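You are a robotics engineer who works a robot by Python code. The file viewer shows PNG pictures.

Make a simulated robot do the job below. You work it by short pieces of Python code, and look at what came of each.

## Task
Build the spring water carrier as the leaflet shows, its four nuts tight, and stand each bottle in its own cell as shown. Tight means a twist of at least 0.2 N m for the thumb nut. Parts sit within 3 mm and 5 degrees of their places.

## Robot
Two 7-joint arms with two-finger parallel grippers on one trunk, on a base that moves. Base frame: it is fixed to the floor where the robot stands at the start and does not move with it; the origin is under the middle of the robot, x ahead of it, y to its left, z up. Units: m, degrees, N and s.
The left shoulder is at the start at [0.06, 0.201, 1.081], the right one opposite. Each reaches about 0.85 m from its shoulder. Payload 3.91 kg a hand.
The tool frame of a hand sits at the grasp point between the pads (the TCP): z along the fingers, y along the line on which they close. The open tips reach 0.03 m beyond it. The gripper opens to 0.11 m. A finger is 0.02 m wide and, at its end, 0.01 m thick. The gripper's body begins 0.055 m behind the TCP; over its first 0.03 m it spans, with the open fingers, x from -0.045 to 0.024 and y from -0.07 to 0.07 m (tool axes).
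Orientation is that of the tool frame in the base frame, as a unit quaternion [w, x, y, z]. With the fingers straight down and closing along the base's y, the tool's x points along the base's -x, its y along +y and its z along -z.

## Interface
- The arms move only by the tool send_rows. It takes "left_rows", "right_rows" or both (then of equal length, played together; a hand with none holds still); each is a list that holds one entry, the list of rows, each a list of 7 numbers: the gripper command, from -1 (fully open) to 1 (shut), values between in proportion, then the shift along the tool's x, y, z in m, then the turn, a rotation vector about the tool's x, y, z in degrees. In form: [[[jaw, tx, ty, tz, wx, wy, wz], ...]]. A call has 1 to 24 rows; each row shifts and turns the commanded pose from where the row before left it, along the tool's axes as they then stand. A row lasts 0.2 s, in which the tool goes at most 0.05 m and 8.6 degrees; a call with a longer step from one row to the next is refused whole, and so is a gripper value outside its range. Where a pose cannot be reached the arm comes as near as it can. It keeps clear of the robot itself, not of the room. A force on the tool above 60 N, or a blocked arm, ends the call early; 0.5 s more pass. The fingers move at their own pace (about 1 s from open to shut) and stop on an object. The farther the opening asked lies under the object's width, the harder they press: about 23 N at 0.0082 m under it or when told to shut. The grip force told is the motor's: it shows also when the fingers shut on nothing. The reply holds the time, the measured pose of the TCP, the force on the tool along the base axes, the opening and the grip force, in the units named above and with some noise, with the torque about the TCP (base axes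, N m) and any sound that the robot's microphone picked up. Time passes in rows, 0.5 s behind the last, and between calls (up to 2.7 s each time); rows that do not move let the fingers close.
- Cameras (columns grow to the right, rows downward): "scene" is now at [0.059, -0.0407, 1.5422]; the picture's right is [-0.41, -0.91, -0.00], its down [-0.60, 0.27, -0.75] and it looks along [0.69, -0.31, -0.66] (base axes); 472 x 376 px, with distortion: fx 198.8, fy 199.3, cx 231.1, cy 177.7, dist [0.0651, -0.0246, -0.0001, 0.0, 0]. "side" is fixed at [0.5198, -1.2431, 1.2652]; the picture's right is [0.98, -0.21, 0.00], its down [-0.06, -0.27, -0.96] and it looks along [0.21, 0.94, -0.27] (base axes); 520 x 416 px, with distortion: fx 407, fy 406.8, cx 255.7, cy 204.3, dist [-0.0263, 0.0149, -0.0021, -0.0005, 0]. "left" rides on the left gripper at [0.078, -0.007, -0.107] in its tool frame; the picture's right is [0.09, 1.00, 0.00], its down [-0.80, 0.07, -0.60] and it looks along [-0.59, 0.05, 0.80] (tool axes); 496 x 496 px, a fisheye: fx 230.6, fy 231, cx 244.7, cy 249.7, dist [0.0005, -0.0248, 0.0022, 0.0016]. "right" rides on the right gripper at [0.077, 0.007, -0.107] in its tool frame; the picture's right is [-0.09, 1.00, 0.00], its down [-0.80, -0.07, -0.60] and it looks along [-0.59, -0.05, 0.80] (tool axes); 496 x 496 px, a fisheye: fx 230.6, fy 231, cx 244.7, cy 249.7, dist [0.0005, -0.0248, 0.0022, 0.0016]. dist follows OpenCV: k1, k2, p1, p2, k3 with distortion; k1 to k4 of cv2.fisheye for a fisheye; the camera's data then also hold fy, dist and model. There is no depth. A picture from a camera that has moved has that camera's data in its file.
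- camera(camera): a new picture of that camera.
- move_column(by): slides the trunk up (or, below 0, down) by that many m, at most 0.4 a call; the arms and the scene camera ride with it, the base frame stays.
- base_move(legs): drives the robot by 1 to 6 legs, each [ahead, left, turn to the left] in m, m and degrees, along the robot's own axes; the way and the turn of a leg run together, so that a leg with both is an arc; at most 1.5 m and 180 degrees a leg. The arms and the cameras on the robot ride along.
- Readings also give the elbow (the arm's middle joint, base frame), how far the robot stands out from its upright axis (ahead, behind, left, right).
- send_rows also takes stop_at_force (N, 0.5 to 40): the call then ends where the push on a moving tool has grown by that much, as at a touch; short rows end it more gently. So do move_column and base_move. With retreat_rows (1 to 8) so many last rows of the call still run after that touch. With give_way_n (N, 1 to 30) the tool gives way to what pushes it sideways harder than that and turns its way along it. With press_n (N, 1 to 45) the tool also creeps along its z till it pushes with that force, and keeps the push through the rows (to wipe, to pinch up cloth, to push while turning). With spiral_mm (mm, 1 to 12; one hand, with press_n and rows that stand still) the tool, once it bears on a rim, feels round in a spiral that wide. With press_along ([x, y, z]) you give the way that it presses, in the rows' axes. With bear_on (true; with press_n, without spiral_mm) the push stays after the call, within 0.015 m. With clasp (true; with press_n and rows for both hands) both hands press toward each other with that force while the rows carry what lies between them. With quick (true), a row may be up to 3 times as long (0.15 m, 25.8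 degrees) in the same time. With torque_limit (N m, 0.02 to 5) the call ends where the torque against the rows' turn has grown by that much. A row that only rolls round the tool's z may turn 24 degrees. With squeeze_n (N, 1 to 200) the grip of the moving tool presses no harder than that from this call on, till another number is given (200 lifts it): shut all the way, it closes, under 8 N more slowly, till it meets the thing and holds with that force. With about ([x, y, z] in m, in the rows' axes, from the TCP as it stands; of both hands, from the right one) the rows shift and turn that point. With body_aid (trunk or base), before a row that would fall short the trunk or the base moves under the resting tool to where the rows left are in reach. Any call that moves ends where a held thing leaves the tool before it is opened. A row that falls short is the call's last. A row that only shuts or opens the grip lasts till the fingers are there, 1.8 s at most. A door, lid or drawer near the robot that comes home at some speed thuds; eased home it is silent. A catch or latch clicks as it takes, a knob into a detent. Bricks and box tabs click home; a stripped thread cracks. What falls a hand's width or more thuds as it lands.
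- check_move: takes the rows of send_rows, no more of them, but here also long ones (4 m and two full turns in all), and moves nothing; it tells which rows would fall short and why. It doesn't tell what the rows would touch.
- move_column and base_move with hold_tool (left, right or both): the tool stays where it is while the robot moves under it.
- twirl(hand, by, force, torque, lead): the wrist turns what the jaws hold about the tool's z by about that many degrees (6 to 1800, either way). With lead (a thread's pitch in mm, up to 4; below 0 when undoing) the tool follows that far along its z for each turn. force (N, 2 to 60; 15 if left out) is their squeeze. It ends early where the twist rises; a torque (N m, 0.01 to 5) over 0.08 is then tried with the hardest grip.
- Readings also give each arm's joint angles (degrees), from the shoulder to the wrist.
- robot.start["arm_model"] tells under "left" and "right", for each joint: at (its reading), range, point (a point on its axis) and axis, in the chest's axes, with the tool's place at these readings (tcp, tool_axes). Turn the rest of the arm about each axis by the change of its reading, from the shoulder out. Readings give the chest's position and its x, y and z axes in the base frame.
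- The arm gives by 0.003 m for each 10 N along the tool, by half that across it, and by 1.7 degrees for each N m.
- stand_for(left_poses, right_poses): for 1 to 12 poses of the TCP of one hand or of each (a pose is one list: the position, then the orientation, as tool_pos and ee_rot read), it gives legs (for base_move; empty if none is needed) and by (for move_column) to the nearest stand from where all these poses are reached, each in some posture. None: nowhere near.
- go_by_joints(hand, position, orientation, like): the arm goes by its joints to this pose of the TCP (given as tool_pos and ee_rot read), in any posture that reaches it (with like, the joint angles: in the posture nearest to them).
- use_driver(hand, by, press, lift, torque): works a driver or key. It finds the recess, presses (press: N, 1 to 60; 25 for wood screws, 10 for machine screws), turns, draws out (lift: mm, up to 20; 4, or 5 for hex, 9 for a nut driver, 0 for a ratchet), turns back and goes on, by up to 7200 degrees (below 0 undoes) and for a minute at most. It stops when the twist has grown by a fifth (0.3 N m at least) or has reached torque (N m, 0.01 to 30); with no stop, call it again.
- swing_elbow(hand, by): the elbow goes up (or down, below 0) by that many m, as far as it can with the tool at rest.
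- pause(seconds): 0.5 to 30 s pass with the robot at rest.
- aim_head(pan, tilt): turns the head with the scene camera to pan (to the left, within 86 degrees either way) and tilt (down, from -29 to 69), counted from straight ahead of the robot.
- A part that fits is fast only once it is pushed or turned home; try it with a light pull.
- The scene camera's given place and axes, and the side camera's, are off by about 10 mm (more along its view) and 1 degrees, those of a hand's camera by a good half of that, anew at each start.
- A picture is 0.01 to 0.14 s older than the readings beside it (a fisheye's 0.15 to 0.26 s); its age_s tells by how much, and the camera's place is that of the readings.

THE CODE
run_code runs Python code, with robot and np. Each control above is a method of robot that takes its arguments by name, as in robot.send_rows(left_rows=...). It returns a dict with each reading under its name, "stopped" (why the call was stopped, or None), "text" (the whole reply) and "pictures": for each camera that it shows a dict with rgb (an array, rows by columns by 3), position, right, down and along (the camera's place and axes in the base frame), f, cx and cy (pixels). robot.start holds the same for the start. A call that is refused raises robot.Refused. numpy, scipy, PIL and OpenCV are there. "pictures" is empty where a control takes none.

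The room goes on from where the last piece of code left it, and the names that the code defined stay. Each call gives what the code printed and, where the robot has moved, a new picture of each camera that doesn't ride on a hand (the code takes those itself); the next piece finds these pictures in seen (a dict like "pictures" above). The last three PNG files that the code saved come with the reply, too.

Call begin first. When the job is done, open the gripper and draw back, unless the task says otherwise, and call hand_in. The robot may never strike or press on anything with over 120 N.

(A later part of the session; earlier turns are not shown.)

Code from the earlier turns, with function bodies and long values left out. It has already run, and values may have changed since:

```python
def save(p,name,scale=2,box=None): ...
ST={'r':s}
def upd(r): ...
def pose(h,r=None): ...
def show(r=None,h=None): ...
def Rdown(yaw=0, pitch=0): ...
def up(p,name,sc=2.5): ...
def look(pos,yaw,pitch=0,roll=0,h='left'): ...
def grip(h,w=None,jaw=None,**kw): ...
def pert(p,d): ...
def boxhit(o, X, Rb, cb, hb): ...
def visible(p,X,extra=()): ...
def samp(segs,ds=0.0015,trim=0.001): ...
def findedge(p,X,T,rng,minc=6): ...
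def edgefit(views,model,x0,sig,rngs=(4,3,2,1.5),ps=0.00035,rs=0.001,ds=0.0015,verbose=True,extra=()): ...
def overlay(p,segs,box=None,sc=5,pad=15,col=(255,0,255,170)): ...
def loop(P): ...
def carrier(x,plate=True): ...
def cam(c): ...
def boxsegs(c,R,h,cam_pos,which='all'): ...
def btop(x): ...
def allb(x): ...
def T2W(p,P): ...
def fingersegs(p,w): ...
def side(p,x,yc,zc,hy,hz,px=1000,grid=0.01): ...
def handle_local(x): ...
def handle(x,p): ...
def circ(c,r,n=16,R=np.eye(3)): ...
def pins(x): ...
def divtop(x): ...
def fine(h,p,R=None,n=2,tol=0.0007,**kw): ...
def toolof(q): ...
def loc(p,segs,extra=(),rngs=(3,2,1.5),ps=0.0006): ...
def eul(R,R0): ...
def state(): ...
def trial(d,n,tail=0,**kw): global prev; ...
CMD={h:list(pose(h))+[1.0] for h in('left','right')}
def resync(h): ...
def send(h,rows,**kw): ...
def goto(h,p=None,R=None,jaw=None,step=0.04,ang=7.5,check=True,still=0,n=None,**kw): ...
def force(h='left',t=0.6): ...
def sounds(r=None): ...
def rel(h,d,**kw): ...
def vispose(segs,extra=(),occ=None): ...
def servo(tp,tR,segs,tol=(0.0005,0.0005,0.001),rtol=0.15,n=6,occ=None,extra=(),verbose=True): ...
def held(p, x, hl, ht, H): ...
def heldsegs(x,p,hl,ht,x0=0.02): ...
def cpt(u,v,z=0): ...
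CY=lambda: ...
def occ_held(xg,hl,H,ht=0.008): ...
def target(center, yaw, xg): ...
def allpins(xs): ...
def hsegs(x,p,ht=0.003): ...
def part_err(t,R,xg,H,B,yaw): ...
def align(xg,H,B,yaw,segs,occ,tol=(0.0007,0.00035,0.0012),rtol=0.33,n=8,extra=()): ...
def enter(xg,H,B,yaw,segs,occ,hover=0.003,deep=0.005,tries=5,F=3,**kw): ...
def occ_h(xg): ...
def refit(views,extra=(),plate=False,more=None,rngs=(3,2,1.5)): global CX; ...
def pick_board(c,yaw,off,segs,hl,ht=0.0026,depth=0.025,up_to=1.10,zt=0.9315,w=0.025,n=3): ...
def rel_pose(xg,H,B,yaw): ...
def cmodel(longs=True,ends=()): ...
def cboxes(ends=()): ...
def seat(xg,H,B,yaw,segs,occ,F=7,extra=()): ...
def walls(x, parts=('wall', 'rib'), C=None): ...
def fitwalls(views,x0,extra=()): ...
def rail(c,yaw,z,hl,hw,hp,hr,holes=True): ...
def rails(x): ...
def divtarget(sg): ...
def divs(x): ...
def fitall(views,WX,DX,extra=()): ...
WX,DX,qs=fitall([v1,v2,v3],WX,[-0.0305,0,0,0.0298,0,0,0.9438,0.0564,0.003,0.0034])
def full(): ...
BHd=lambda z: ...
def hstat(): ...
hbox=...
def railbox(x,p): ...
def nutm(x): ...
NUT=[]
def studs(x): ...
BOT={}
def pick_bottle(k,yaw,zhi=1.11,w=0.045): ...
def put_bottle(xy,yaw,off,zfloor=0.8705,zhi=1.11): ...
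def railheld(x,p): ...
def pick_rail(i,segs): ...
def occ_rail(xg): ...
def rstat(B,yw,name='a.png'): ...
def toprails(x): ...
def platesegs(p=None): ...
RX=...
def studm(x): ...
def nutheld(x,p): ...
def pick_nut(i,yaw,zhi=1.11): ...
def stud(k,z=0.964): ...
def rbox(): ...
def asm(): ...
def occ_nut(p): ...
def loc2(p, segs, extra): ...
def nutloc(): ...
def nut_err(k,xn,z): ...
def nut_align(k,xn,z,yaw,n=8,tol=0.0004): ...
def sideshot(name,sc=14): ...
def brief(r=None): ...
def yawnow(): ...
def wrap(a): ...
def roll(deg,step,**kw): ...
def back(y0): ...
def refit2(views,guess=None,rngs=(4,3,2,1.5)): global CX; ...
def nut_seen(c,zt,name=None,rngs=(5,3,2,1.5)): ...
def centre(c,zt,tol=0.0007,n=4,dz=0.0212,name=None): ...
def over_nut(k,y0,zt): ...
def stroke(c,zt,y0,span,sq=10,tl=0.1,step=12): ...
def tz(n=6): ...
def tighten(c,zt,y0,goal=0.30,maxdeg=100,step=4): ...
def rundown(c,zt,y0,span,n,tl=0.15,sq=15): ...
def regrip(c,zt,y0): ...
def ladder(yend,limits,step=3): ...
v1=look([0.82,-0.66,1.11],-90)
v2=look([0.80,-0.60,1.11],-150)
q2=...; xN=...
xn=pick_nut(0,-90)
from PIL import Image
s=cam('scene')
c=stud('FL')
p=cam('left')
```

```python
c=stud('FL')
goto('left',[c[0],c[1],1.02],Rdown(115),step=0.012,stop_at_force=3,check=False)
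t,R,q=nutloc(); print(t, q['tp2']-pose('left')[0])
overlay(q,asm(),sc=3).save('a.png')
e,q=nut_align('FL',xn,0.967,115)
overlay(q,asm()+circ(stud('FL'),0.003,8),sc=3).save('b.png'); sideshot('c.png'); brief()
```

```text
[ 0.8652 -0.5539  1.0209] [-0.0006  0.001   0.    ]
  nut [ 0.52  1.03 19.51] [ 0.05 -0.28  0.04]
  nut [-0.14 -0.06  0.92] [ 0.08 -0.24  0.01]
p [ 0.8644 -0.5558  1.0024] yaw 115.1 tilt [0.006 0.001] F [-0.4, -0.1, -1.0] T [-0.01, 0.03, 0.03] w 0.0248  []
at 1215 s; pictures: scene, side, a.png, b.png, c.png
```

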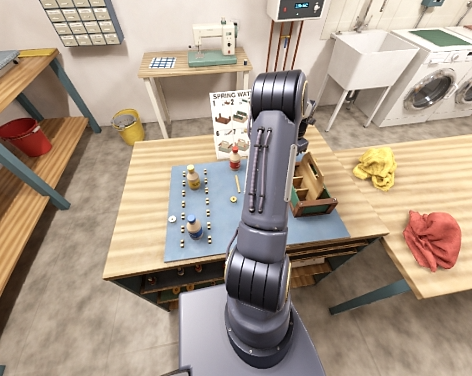

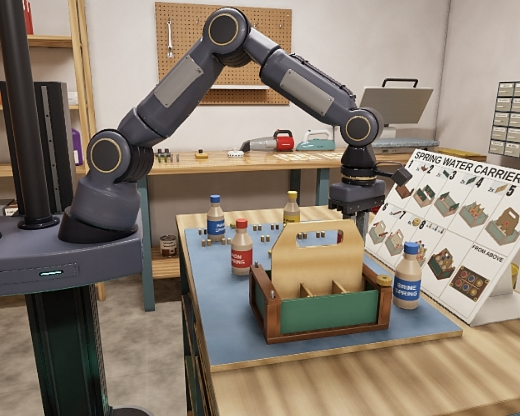

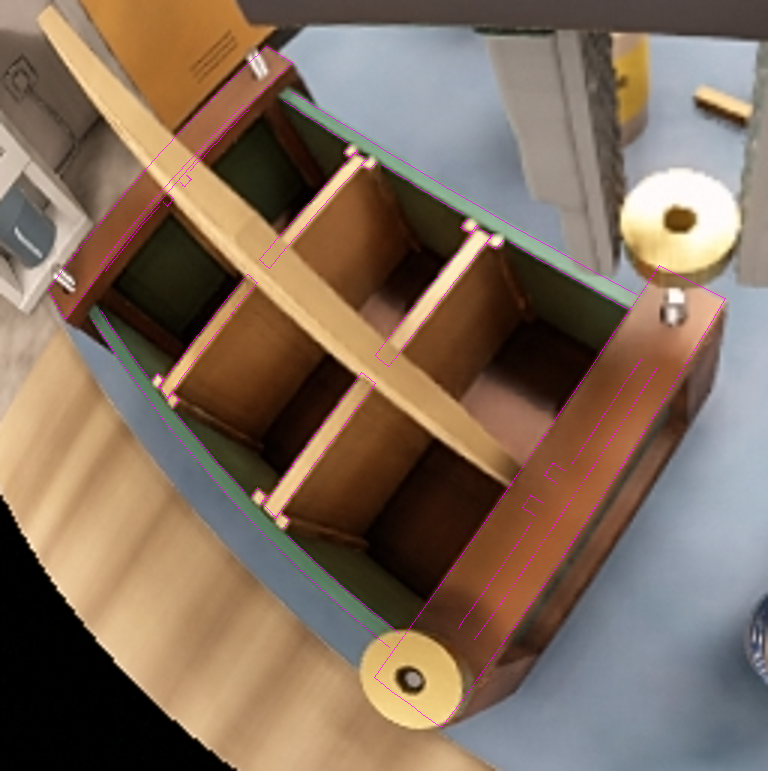

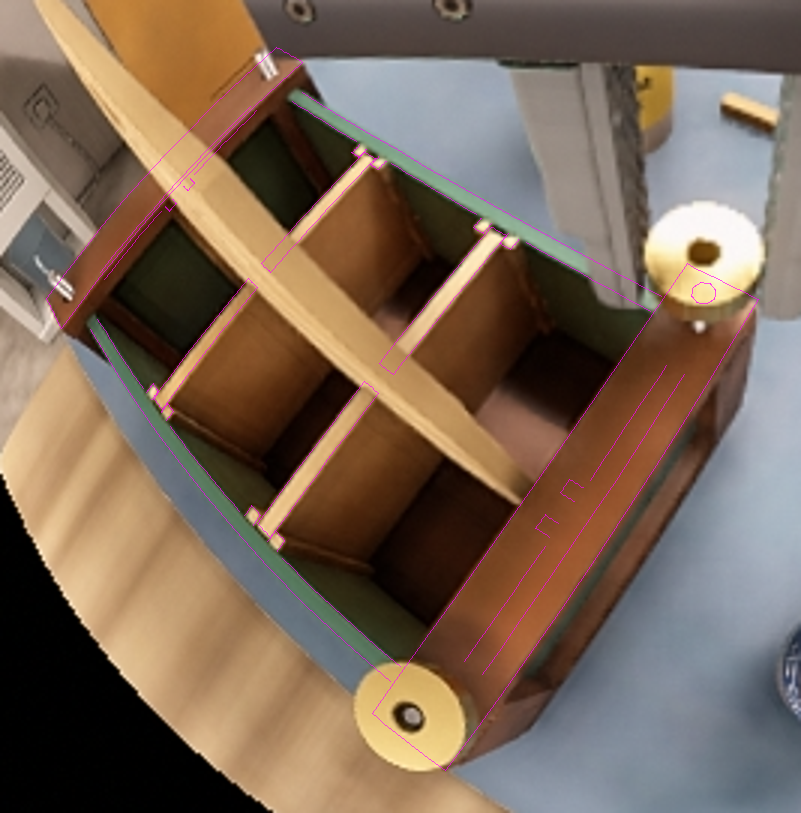

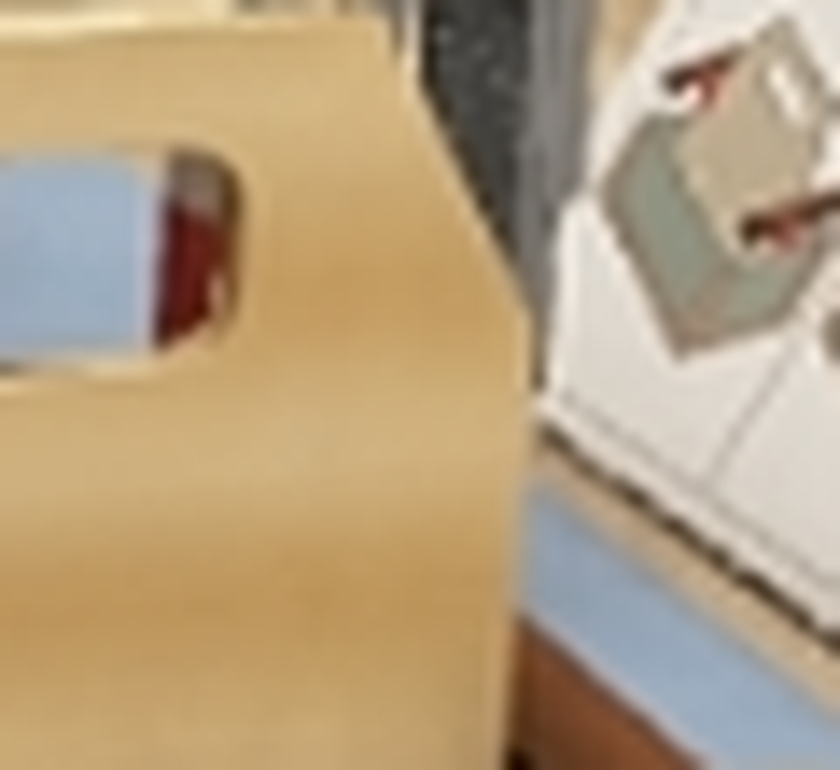

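```python
r=rel('left',[0,0,-0.016],step=0.0008,stop_at_force=3,check=False); brief(); print(force())
e,R,q=nut_err('FL',xn,0.964); print(e*1000, q['tp2'])
overlay(q,asm()+circ(stud('FL'),0.003,8),sc=3).save('b.png')
```

```text
STOPPED stopped in row 20 (left hand): the force on the tool changed by as much as was asked; the commanded pose now lies on the row's line, as far along as the tool got
p [ 0.8641 -0.5547  0.9886] yaw 115.1 tilt [ 0.004 -0.   ] F [-1.5, -0.2, -0.3] T [-0.01, 0.04, 0.02] w 0.0248 stopped in row 20 (left hand): the force on the tool changed by as much as was asked; the commanded pose now lies on the row's line, as far along as the tool got []
[-2.25 -0.16 -0.16]
[-0.4855  0.6339 -9.9793] [ 0.8642 -0.5543  0.9885]
at 1221 s; pictures: scene, side, b.png
```

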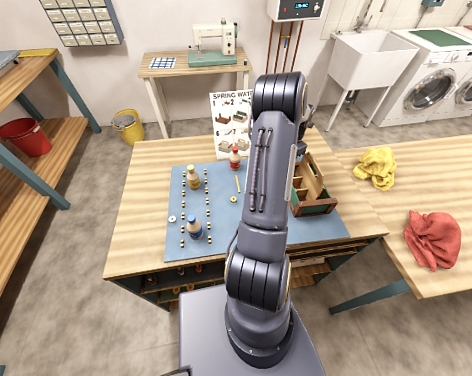

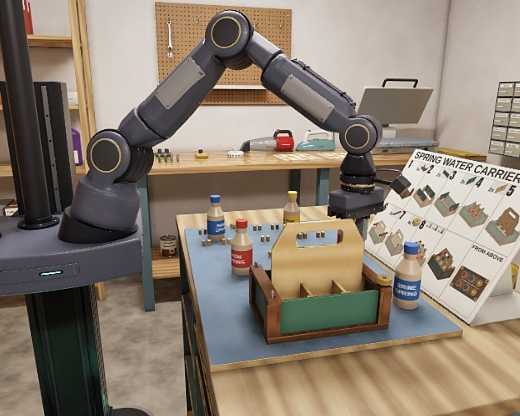

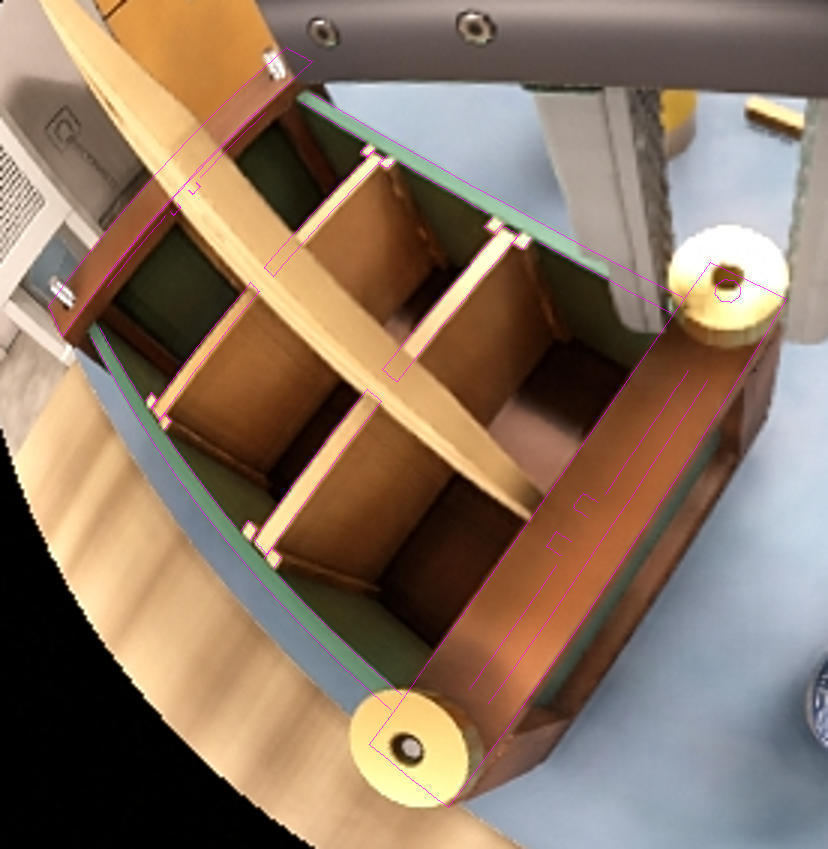

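```python
r=roll(108,9,press_n=4,torque_limit=0.15); brief(); print(force())
t,R,q=nutloc(); print(t, q['tp2']-pose('left')[0])
overlay(q,asm()+circ(stud('FL'),0.003,8),sc=3).save('b.png')
```

```text
p [ 0.8649 -0.5542  0.9878] yaw 7.0 tilt [ 0.    -0.002] F [-0.7, 0.1, 3.2] T [0.02, 0.08, 0.01] w 0.0248  []
[-0.45 -0.26  3.33]
[ 0.8651 -0.555   0.9881] [ 0.0002 -0.0008  0.0003]
at 1225 s; pictures: scene, side, b.png
```

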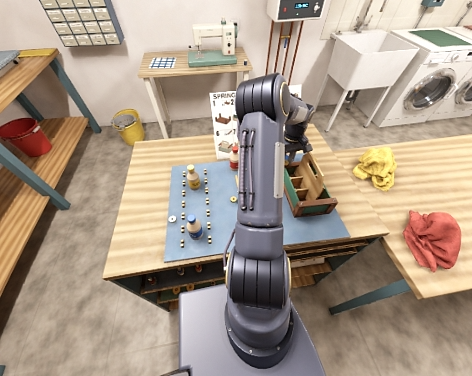

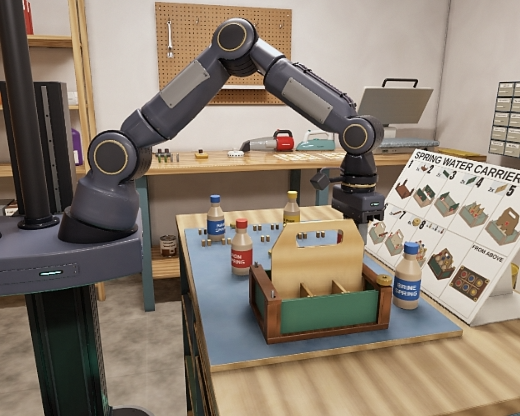

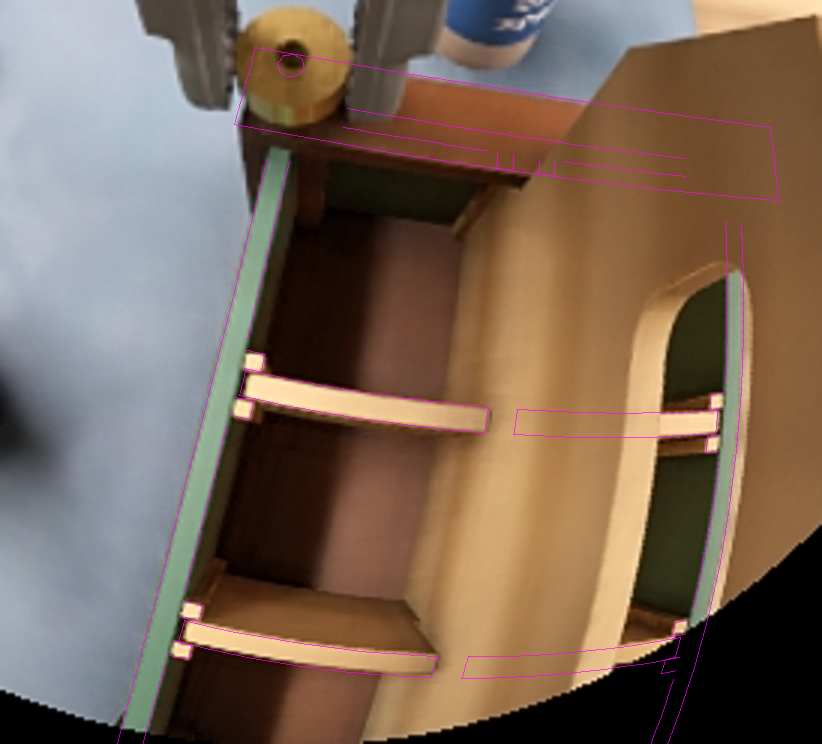

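```python
zt=0.9683; c=stud('FL',zt); c0=c.copy()
c,zt,hit=rundown(c,zt,115,108,4); print(c,(c-c0)*1000,zt,hit)
```

```text
centre [ 0.8638 -0.5541] [-0.1 -0.2  0.8]
p [ 0.8649 -0.5551  0.9889] yaw 7.0 tilt [ 0.    -0.004] F [3.6, -3.2, 1.8] T [0.05, -0.03, 0.02] w 0.0235  []
  centre [ 0.8631 -0.5544] [ 0.  -0.   0.4]
p [ 0.8661 -0.5546  0.9894] yaw 7.1 tilt [ 0.006 -0.002] F [4.1, 0.0, -1.3] T [0.03, -0.08, 0.0] w 0.0252  []
  centre [ 0.8632 -0.5545] [-0.2  0.  -0.8]
p [ 0.8655 -0.5551  0.9891] yaw 6.9 tilt [ 0.004 -0.004] F [2.2, -1.7, -0.1] T [-0.04, -0.1, 0.03] w 0.0245  []
  centre [ 0.8634 -0.5536] [ 0.9 -0.6  0.7]
p [ 0.8632 -0.5538  0.9881] yaw 6.9 tilt [0.002 0.002] F [-0.1, -0.4, 0.6] T [-0.04, -0.01, 0.03] w 0.0238  []
[ 0.8634 -0.5536  0.9676] [-1.4538  1.2964 -0.72  ] 0.96734 False
at 1257 s; pictures: scene, side, c.png
```

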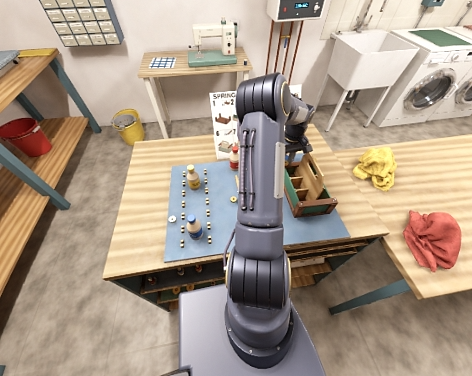

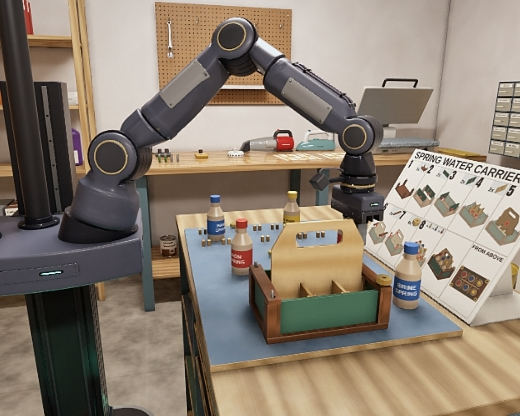

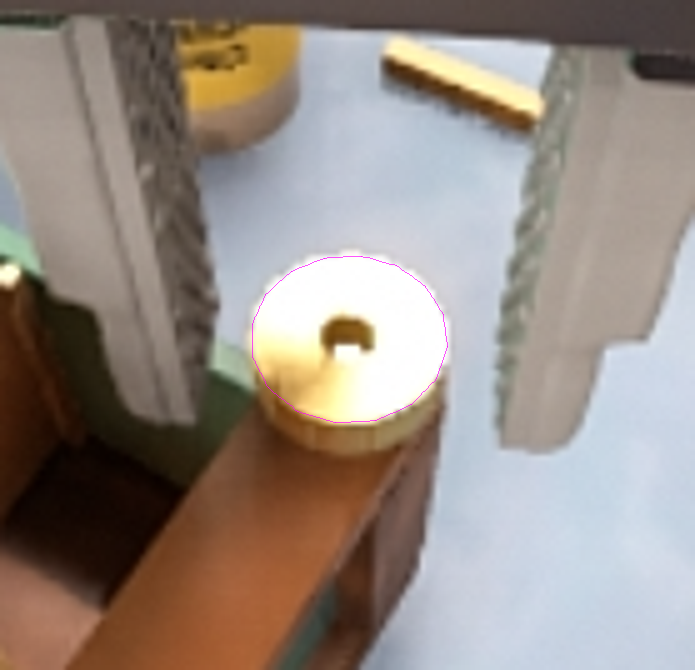

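```python
c,zt,hit=rundown(c,zt,115,108,6); print(c,(c-c0)*1000,zt,hit)
```

```text
centre [ 0.8631 -0.5545] [ 0.1 -0.5  0.5]
p [ 0.8652 -0.5535  0.9877] yaw 7.1 tilt [0.002 0.   ] F [2.2, -0.9, 1.3] T [-0.07, -0.01, 0.03] w 0.0252  []
  centre [ 0.8639 -0.5534] [-0.5 -0.1 -0.5]
p [ 0.8655 -0.554   0.9871] yaw 6.5 tilt [ 0.002 -0.002] F [1.2, -3.6, 0.6] T [0.01, -0.01, 0.05] w 0.0244  []
  centre [ 0.8631 -0.5527] [-0.2 -0.3 -0.4]
p [ 0.8628 -0.5546  0.9859] yaw 6.8 tilt [ 0.    -0.004] F [-1.2, -0.5, 0.0] T [-0.02, 0.03, 0.03] w 0.0236  []
  centre [ 0.8634 -0.5524] [ 0.4 -0.1  1. ]
p [ 0.8648 -0.5525  0.9869] yaw 7.1 tilt [ 0.008 -0.002] F [4.2, -1.3, -0.8] T [-0.01, -0.06, 0.0] w 0.0252  []
  centre [ 0.8628 -0.5523] [ 0.6 -0.2 -0.1]
p [ 0.8638 -0.5527  0.9867] yaw 7.3 tilt [0.002 0.002] F [0.4, 1.0, -0.3] T [0.0, -0.03, 0.01] w 0.0242  []
  centre [ 0.8636 -0.5531] [ 0.3 -0.4  0.3]
p [ 0.8625 -0.5539  0.9864] yaw 6.8 tilt [0.002 0.002] F [0.7, 2.1, 0.1] T [-0.03, 0.0, 0.06] w 0.0235  []
[ 0.8636 -0.5531  0.9661] [-1.2233  1.8095 -2.16  ] 0.9658999999999999 False
at 1302 s; pictures: scene, side, c.png
```

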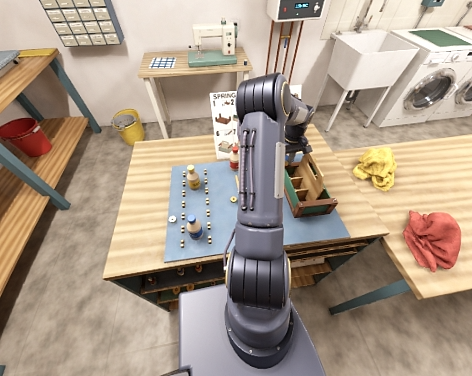

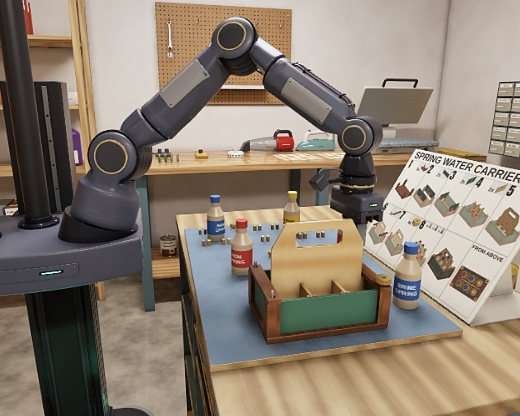

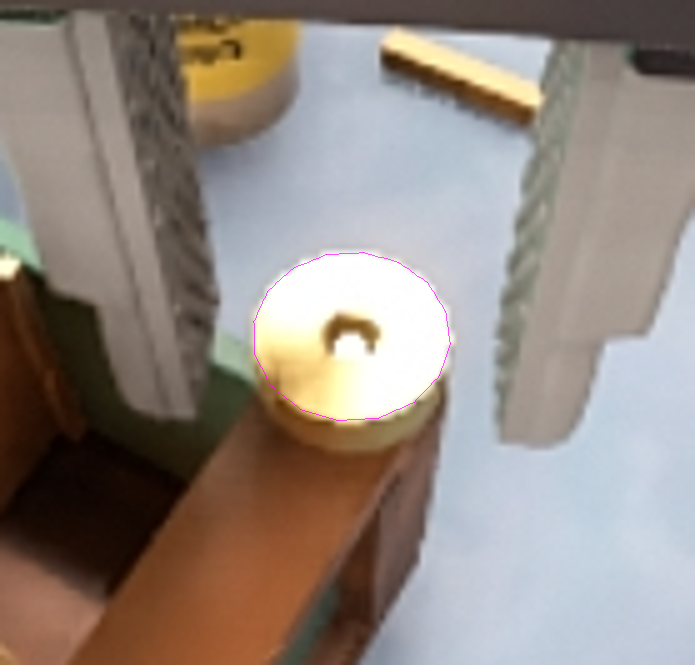

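```python
c,zt,hit=rundown(c,zt,115,108,4); print(c,(c-c0)*1000,zt,hit)
```

```text
centre [ 0.8633 -0.5524] [-0.5 -0.2 -1. ]
p [ 0.864  -0.5543  0.9882] yaw 7.1 tilt [-0.     0.004] F [1.0, 1.4, -1.0] T [0.09, 0.0, -0.04] w 0.0252  []
  centre [ 0.8628 -0.5529] [ 0.4 -0.5  0.4]
p [ 0.8625 -0.5527  0.9873] yaw 6.9 tilt [ 0.004 -0.006] F [0.1, 1.1, -0.6] T [-0.05, 0.03, 0.06] w 0.0243  []
  centre [ 0.8633 -0.5526] [-0.5 -0.1  0.5]
p [ 0.862  -0.5524  0.9871] yaw 38.9 tilt [0.006 0.   ] F [0.0, 0.1, -0.4] T [0.04, -0.02, -0.08] w 0.0238 stopped in row 7 (left hand): the torque grew by the amount asked; the commanded pose is now the measured one []
[ 0.8633 -0.5526  0.9654] [-1.5693  2.3046 -2.88  ] 0.9651799999999998 True
at 1324 s; pictures: scene, side, c.png
```

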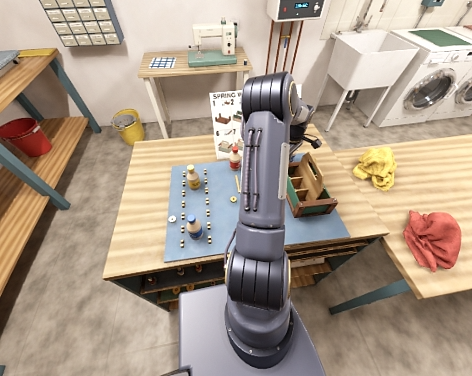

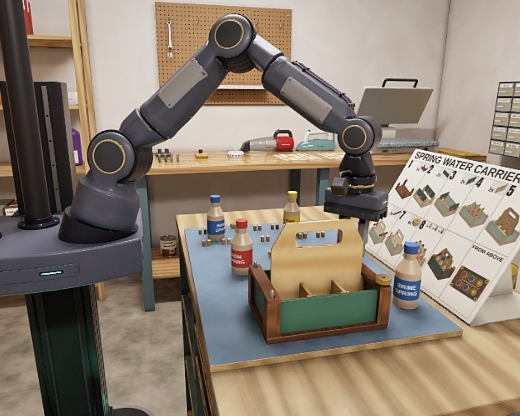

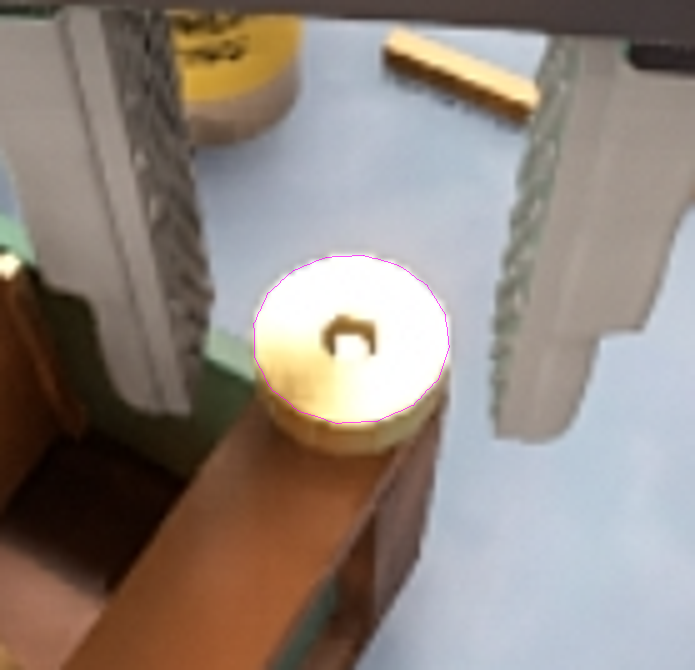

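```python
zt=0.9655
c=regrip(c,zt,115); print(ladder(7,[0.15,0.2,0.25,0.3,0.34,0.38])); brief()
```

```text
centre [ 0.8618 -0.553 ] [-0.1  0.4 -1. ]
limit 0.15 base 0.01 turned 5.5 T -0.07 w 0.0244 stopped []
limit 0.2 base -0.037 turned 13.8 T -0.04 w 0.0243 stopped []
limit 0.25 base -0.03 turned 22.8 T -0.08 w 0.0244 stopped []
limit 0.3 base -0.03 turned 52.2 T -0.12 w 0.0233 stopped []
limit 0.34 base -0.03 turned 10.9 T -0.12 w 0.0233 stopped []
no room
None
p [ 0.8634 -0.5526  0.9858] yaw 9.6 tilt [0.008 0.003] F [0.6, -1.4, 0.3] T [0.01, -0.02, -0.12] w 0.0233 stopped in row 5 (left hand): the torque grew by the amount asked; the commanded pose is now the measured one []
at 1350 s; pictures: scene, side, c.png
```

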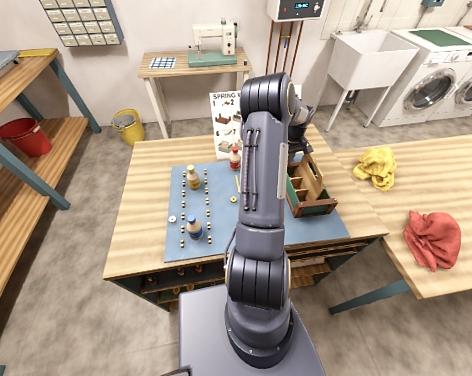

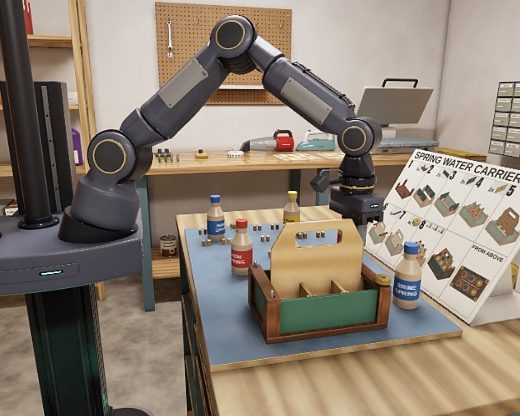

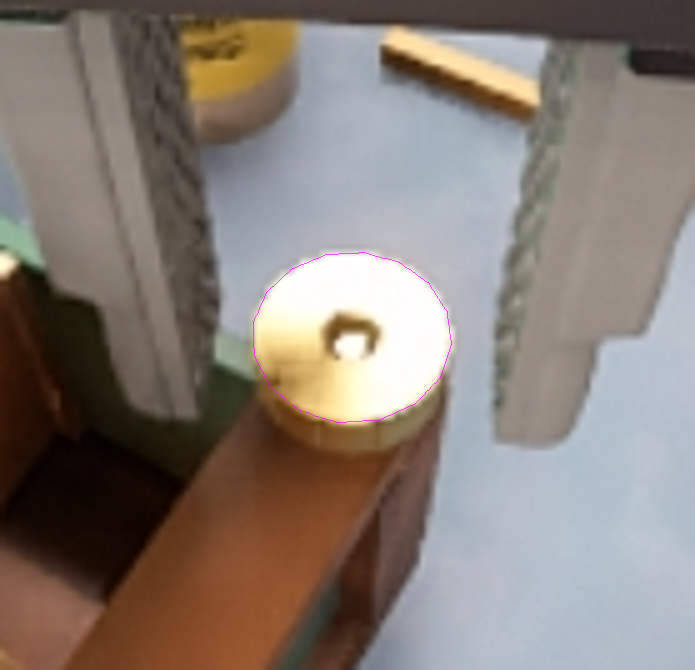

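```python
c=regrip(c,zt,115); print(ladder(7,[0.25,0.3,0.34,0.38])); brief()
```

```text
centre [ 0.8628 -0.5528] [-0.5 -0.4  0.2]
limit 0.25 base -0.02 turned 14.9 T -0.17 w 0.0232 stopped []
limit 0.3 base -0.063 turned 1.5 T -0.13 w 0.0232 stopped []
limit 0.34 base -0.043 turned 3.7 T -0.13 w 0.0233 stopped []
limit 0.38 base -0.023 turned 9.4 T -0.07 w 0.0233 stopped []
True
p [ 0.8625 -0.5505  0.9865] yaw 85.1 tilt [0.002 0.01 ] F [1.2, 0.4, 0.6] T [0.02, 0.01, -0.07] w 0.0233 stopped in row 4 (left hand): the torque grew by the amount asked; the commanded pose is now the measured one []
at 1368 s; pictures: scene, side, c.png
```

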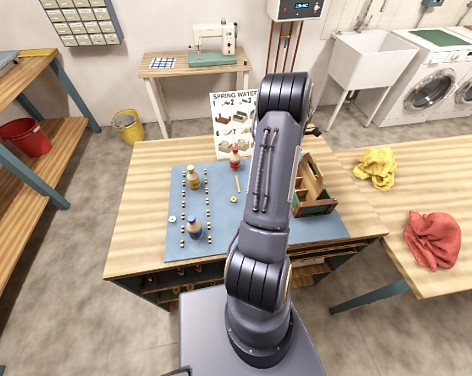

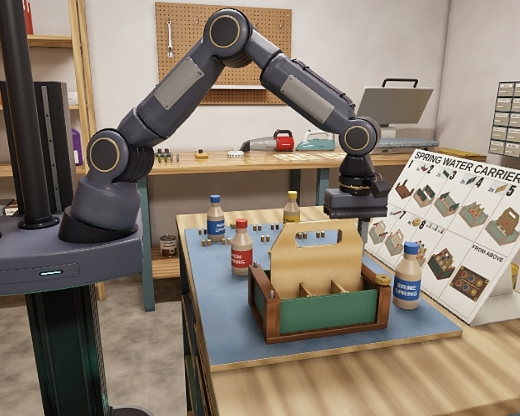

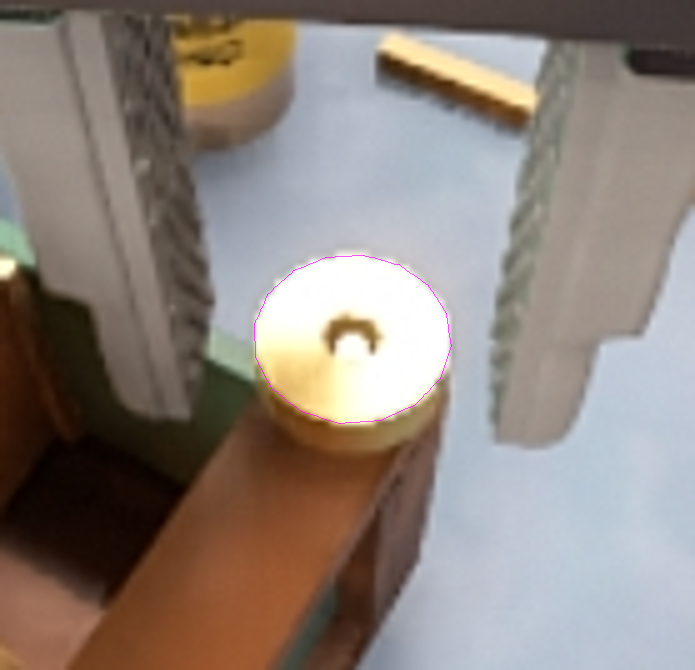

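```python
grip('left',0.04); rel('left',[0,0,0.03],step=0.008,check=False); p0=CMD['left'][0]; goto('left',[p0[0],p0[1],1.115],step=0.02,check=False)
v1=look([0.83,-0.56,1.115],30); v2=look([0.74,-0.58,1.115],-60)
qs=refit2([v1,v2]); overlay(qs[0],asm(),sc=3).save('a.png'); overlay(qs[1],asm(),sc=3).save('b.png')
```

```text
452 [ 0.8313 -0.5605  1.1138] 0.3 [57.1, 15.1, 8.1, 77.6, -15.8, 72.4, 70.8]
453 [ 0.741  -0.5806  1.1153] 0.3 [55.6, 7.6, 17.7, 92.7, -19.5, 68.4, -5.4]
carrier [ 0.7657 -0.6144  0.0131] moved [-1.09  0.94  0.57]
at 1378 s; pictures: scene, side, a.png, b.png
```

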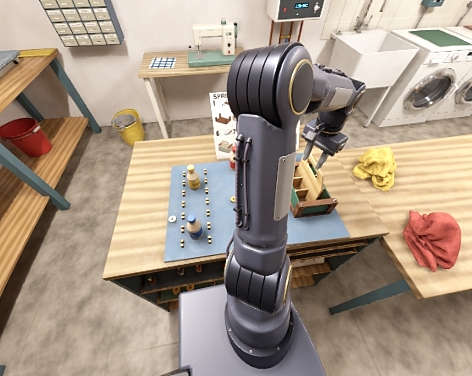

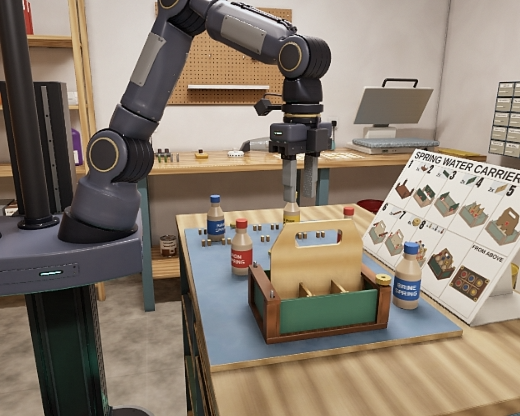

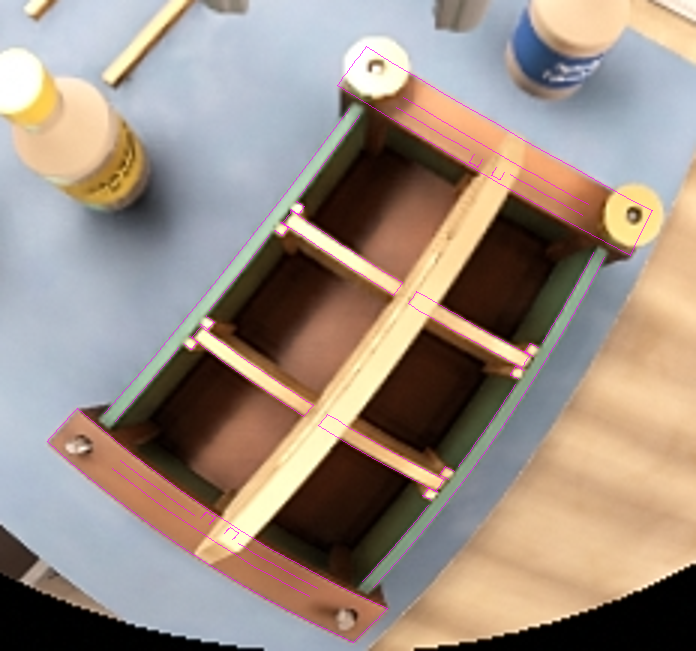

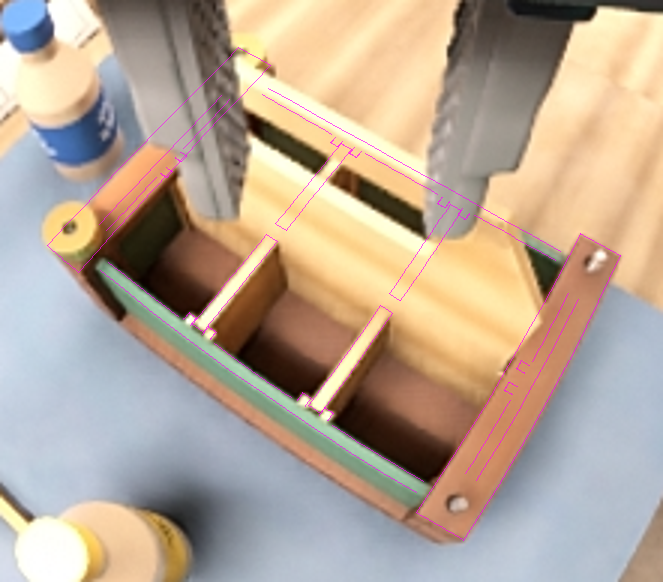

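```python
xn=pick_nut(2,-90); print(xn); show(h='left')
```

```text
servo [-1.61  0.93 -1.44] [ 0.09  0.11 -0.08]
  servo [ 0.82 -0.44 -0.09] [ 0.1   0.05 -0.1 ]
  servo [0.67 0.81 0.8 ] [ 0.09  0.08 -0.08]
  servo [-0.15 -0.91 -0.93] [-0.47 -0.26 -0.13]
  servo [0.48 0.35 0.79] [ 0.05  0.16 -0.1 ]
[ 0.21  0.24 -0.13]
left p [ 0.7665 -0.3234  0.9048] z [-0.003  0.003 -1.   ] yaw -90.1 F [-0.1, 0.5, -0.8] T [-0.03, 0.02, 0.05] w 0.0247 gf 23.0 q [79.9, 19.8, -9.2, 115.6, 5.4, 25.0, -95.3]
weight [-0.05  0.27 -0.44]
x [-0.00058, -3e-05, 0.01932]
sd [0.00026, 0.00015, 0.00041] n [38] med 0.26
[-0.0006 -0.      0.0193  0.      0.      0.    ]
left p [ 0.7661 -0.3236  1.11  ] z [-0.003  0.003 -1.   ] yaw -90.1 F [0.6, -0.3, 0.7] T [0.0, 0.01, -0.03] w 0.0247 gf 22.5 q [74.1, -7.8, -11.4, 106.0, -3.6, 61.8, -87.4]
at 1403 s; pictures: scene, side, c.png, a.png
```

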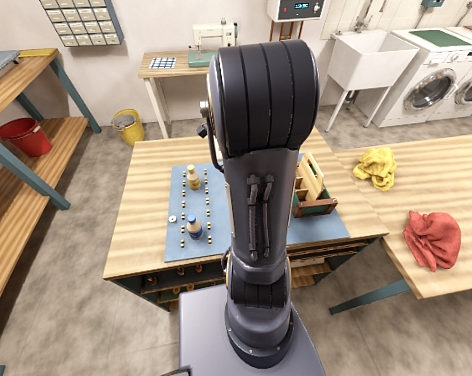

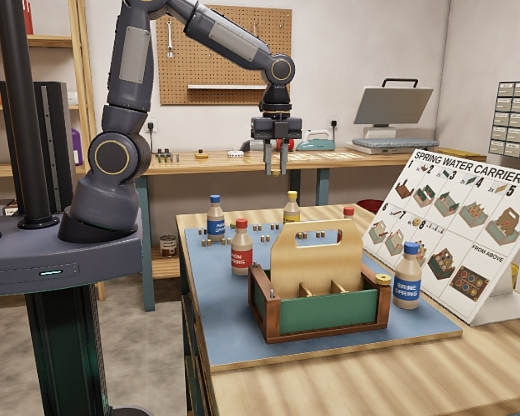

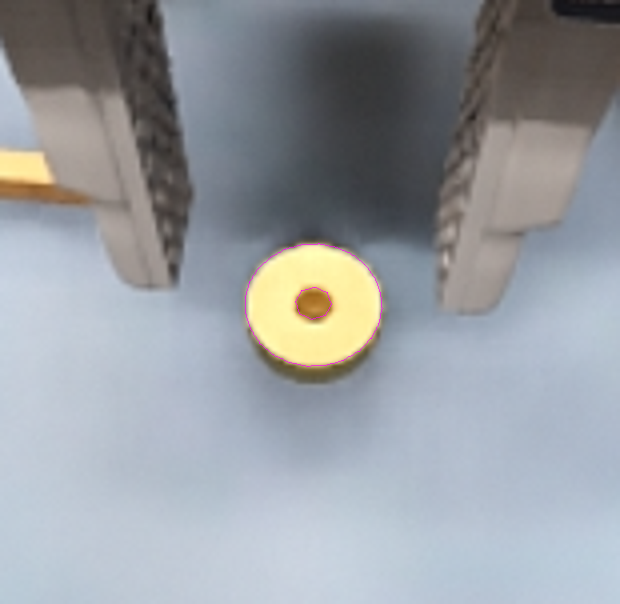

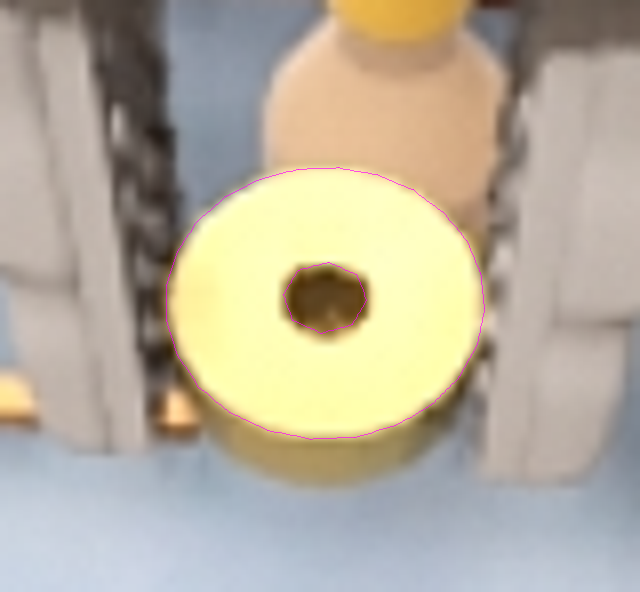

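```python
c=stud('NR'); print(c)
goto('left',[c[0],c[1],1.115],Rdown(-66),step=0.03,check=False); show(h='left')
goto('left',[c[0],c[1],1.02],Rdown(-66),step=0.012,stop_at_force=3,check=False)
t,R,q=nutloc(); print(t, q['tp2']-pose('left')[0])
overlay(q,asm(),sc=3).save('a.png')
e,q=nut_align('NR',xn,0.967,-66)
overlay(q,asm()+circ(stud('NR'),0.003,8),sc=3).save('b.png'); sideshot('c.png'); brief()
```

```text
[ 0.6685 -0.6757  0.964 ]
left p [ 0.6679 -0.6744  1.1145] z [ 0.005 -0.003 -1.   ] yaw -65.9 F [0.1, 0.5, -0.3] T [-0.02, -0.03, 0.02] w 0.0247 gf 23.1 q [46.5, 16.2, 29.7, 89.0, -28.6, 72.0, 10.8]
[ 0.6687 -0.6766  1.0218] [ 0.0008 -0.001   0.0003]
  nut [ 0.34 -1.46 20.47] [-0.04  0.15  0.13]
  nut [0.52 0.66 1.18] [-0.02  0.18  0.1 ]
  nut [ 1.38 -0.52 -0.03] [-0.07  0.15  0.08]
  nut [-0.75 -0.65  1.03] [-0.    0.19  0.16]
  nut [-0.01  0.56  0.65] [-0.04  0.15  0.11]
  nut [ 0.37 -0.47  0.05] [-0.03  0.14  0.1 ]
  nut [-0.21  0.05  0.33] [-0.02  0.27  0.15]
p [ 0.6689 -0.6742  1.002 ] yaw -65.9 tilt [-0.003 -0.001] F [0.3, 0.3, -1.0] T [0.0, 0.0, 0.02] w 0.0247  []
at 1420 s; pictures: scene, side, a.png, b.png, c.png
```

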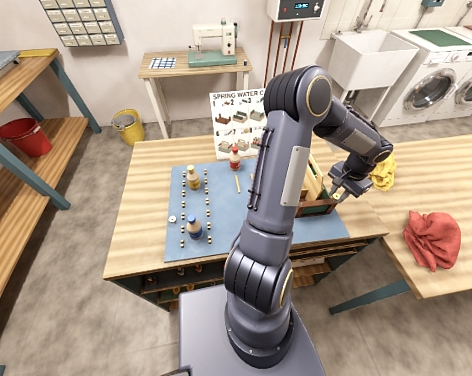

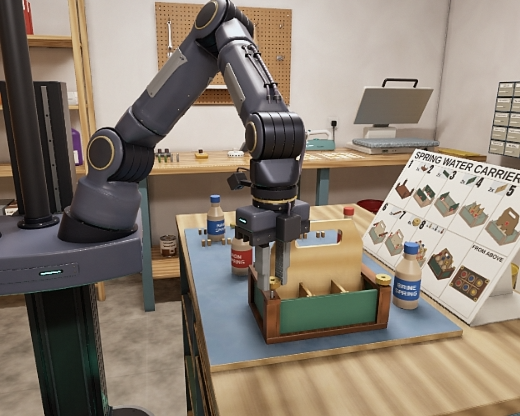

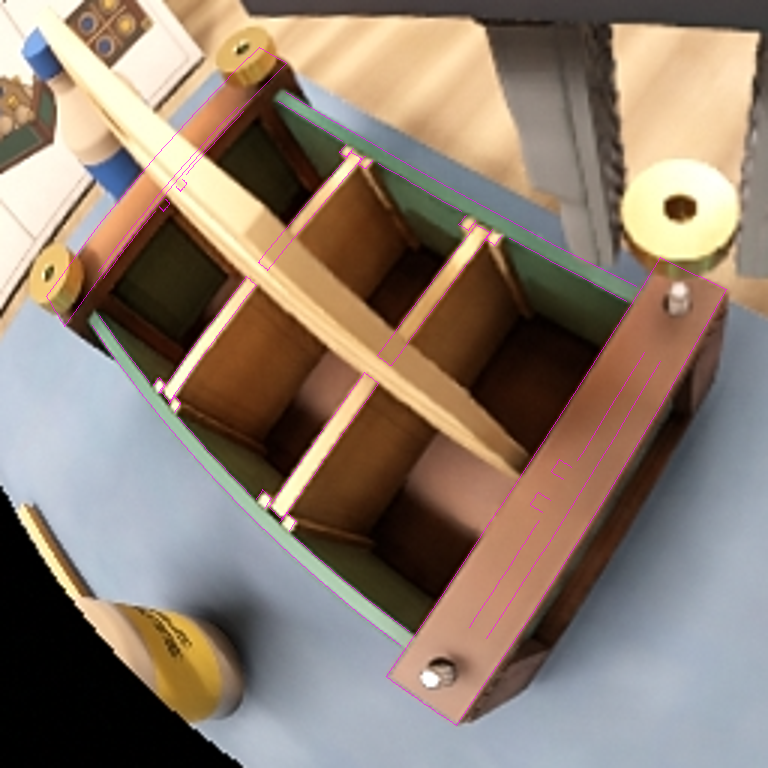

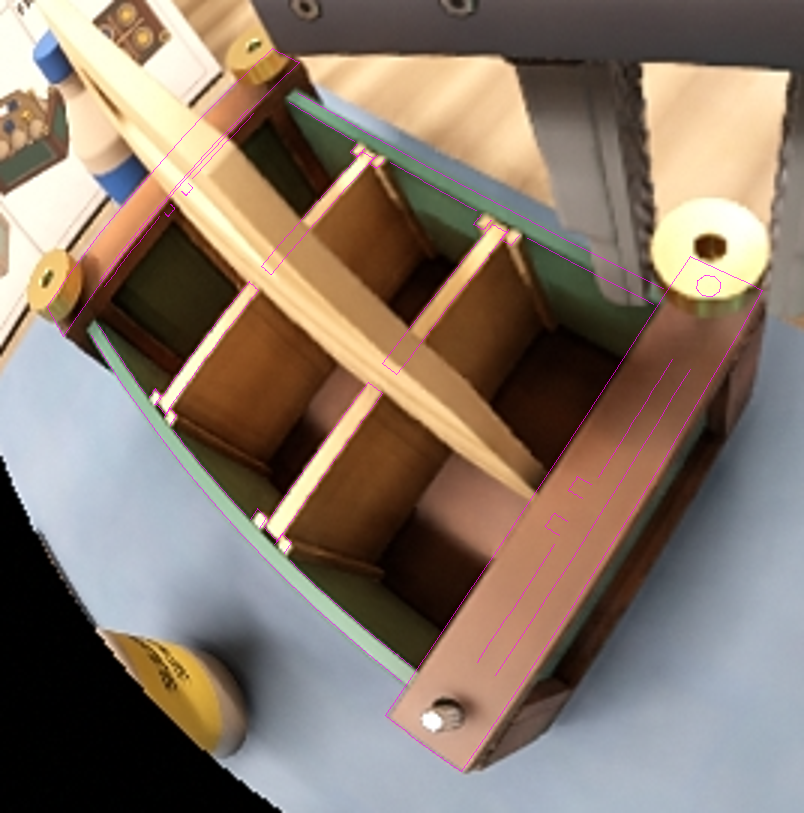

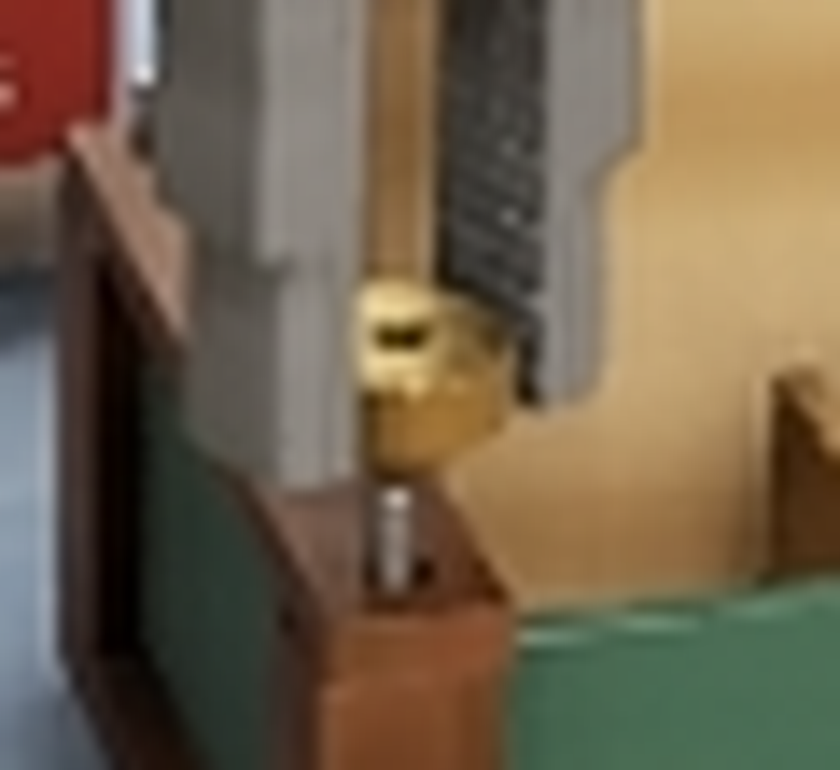

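```python
r=rel('left',[0,0,-0.016],step=0.0008,stop_at_force=3,check=False); brief(); print(force())
e,R,q=nut_err('NR',xn,0.964); print(e*1000, q['tp2']); sideshot('c.png')
```

```text
STOPPED stopped in row 17 (left hand): the force on the tool changed by as much as was asked; the commanded pose now lies on the row's line, as far along as the tool got
p [ 0.6669 -0.6749  0.9898] yaw -65.9 tilt [-0.003 -0.001] F [-1.7, 1.1, -1.2] T [-0.01, 0.0, 0.03] w 0.0247 stopped in row 17 (left hand): the force on the tool changed by as much as was asked; the commanded pose now lies on the row's line, as far along as the tool got []
[-2.52  0.53 -0.4 ]
[-0.6326 -0.0859 -8.7745] [ 0.6678 -0.6753  0.9895]
at 1425 s; pictures: scene, side, c.png
```

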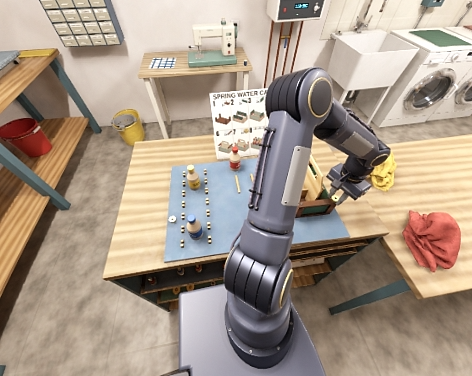

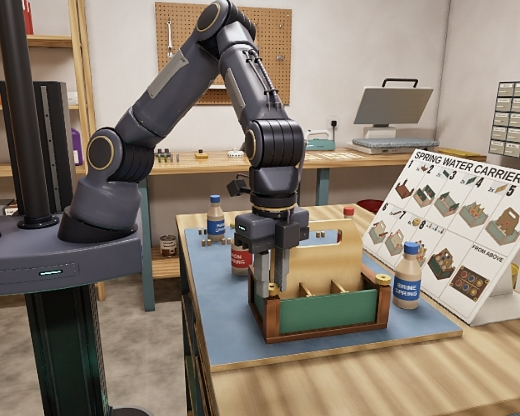

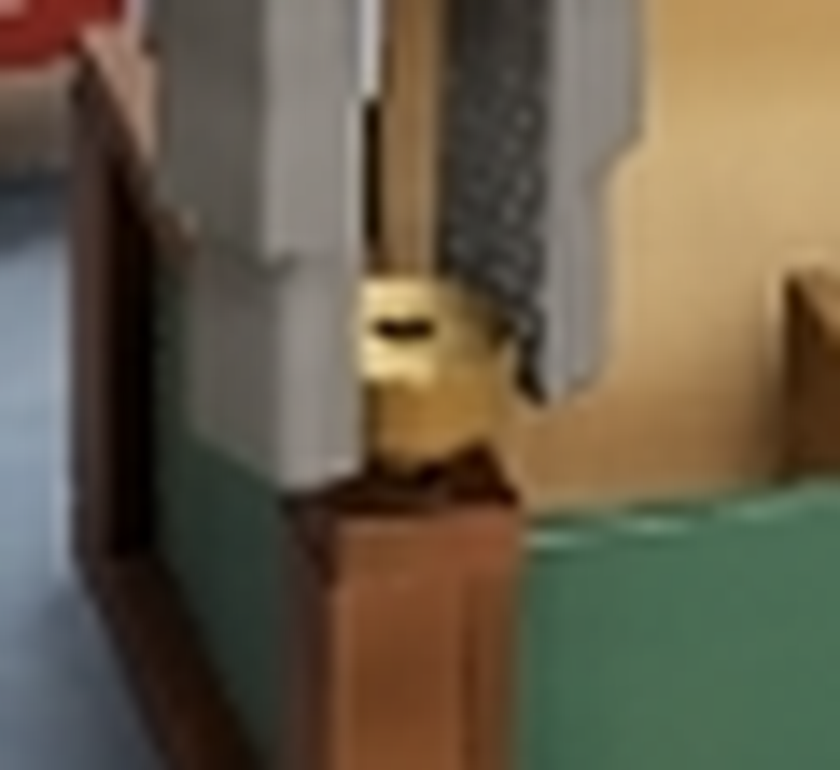

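```python
r=roll(108,9,press_n=4,torque_limit=0.15); brief(); print(force())
t,R,q=nutloc(); print(t, q['tp2']-pose('left')[0])
overlay(q,asm()+circ(stud('NR'),0.003,8),sc=3).save('b.png'); sideshot('c.png')
```

```text
p [ 0.6683 -0.6751  0.9897] yaw -174.2 tilt [-0.     0.002] F [0.8, -3.0, 2.5] T [0.02, 0.06, 0.02] w 0.0247  []
[ 0.33 -3.37  1.89]
[ 0.6689 -0.6752  0.9895] [ 0.0006 -0.0002 -0.0002]
at 1429 s; pictures: scene, side, b.png, c.png
```

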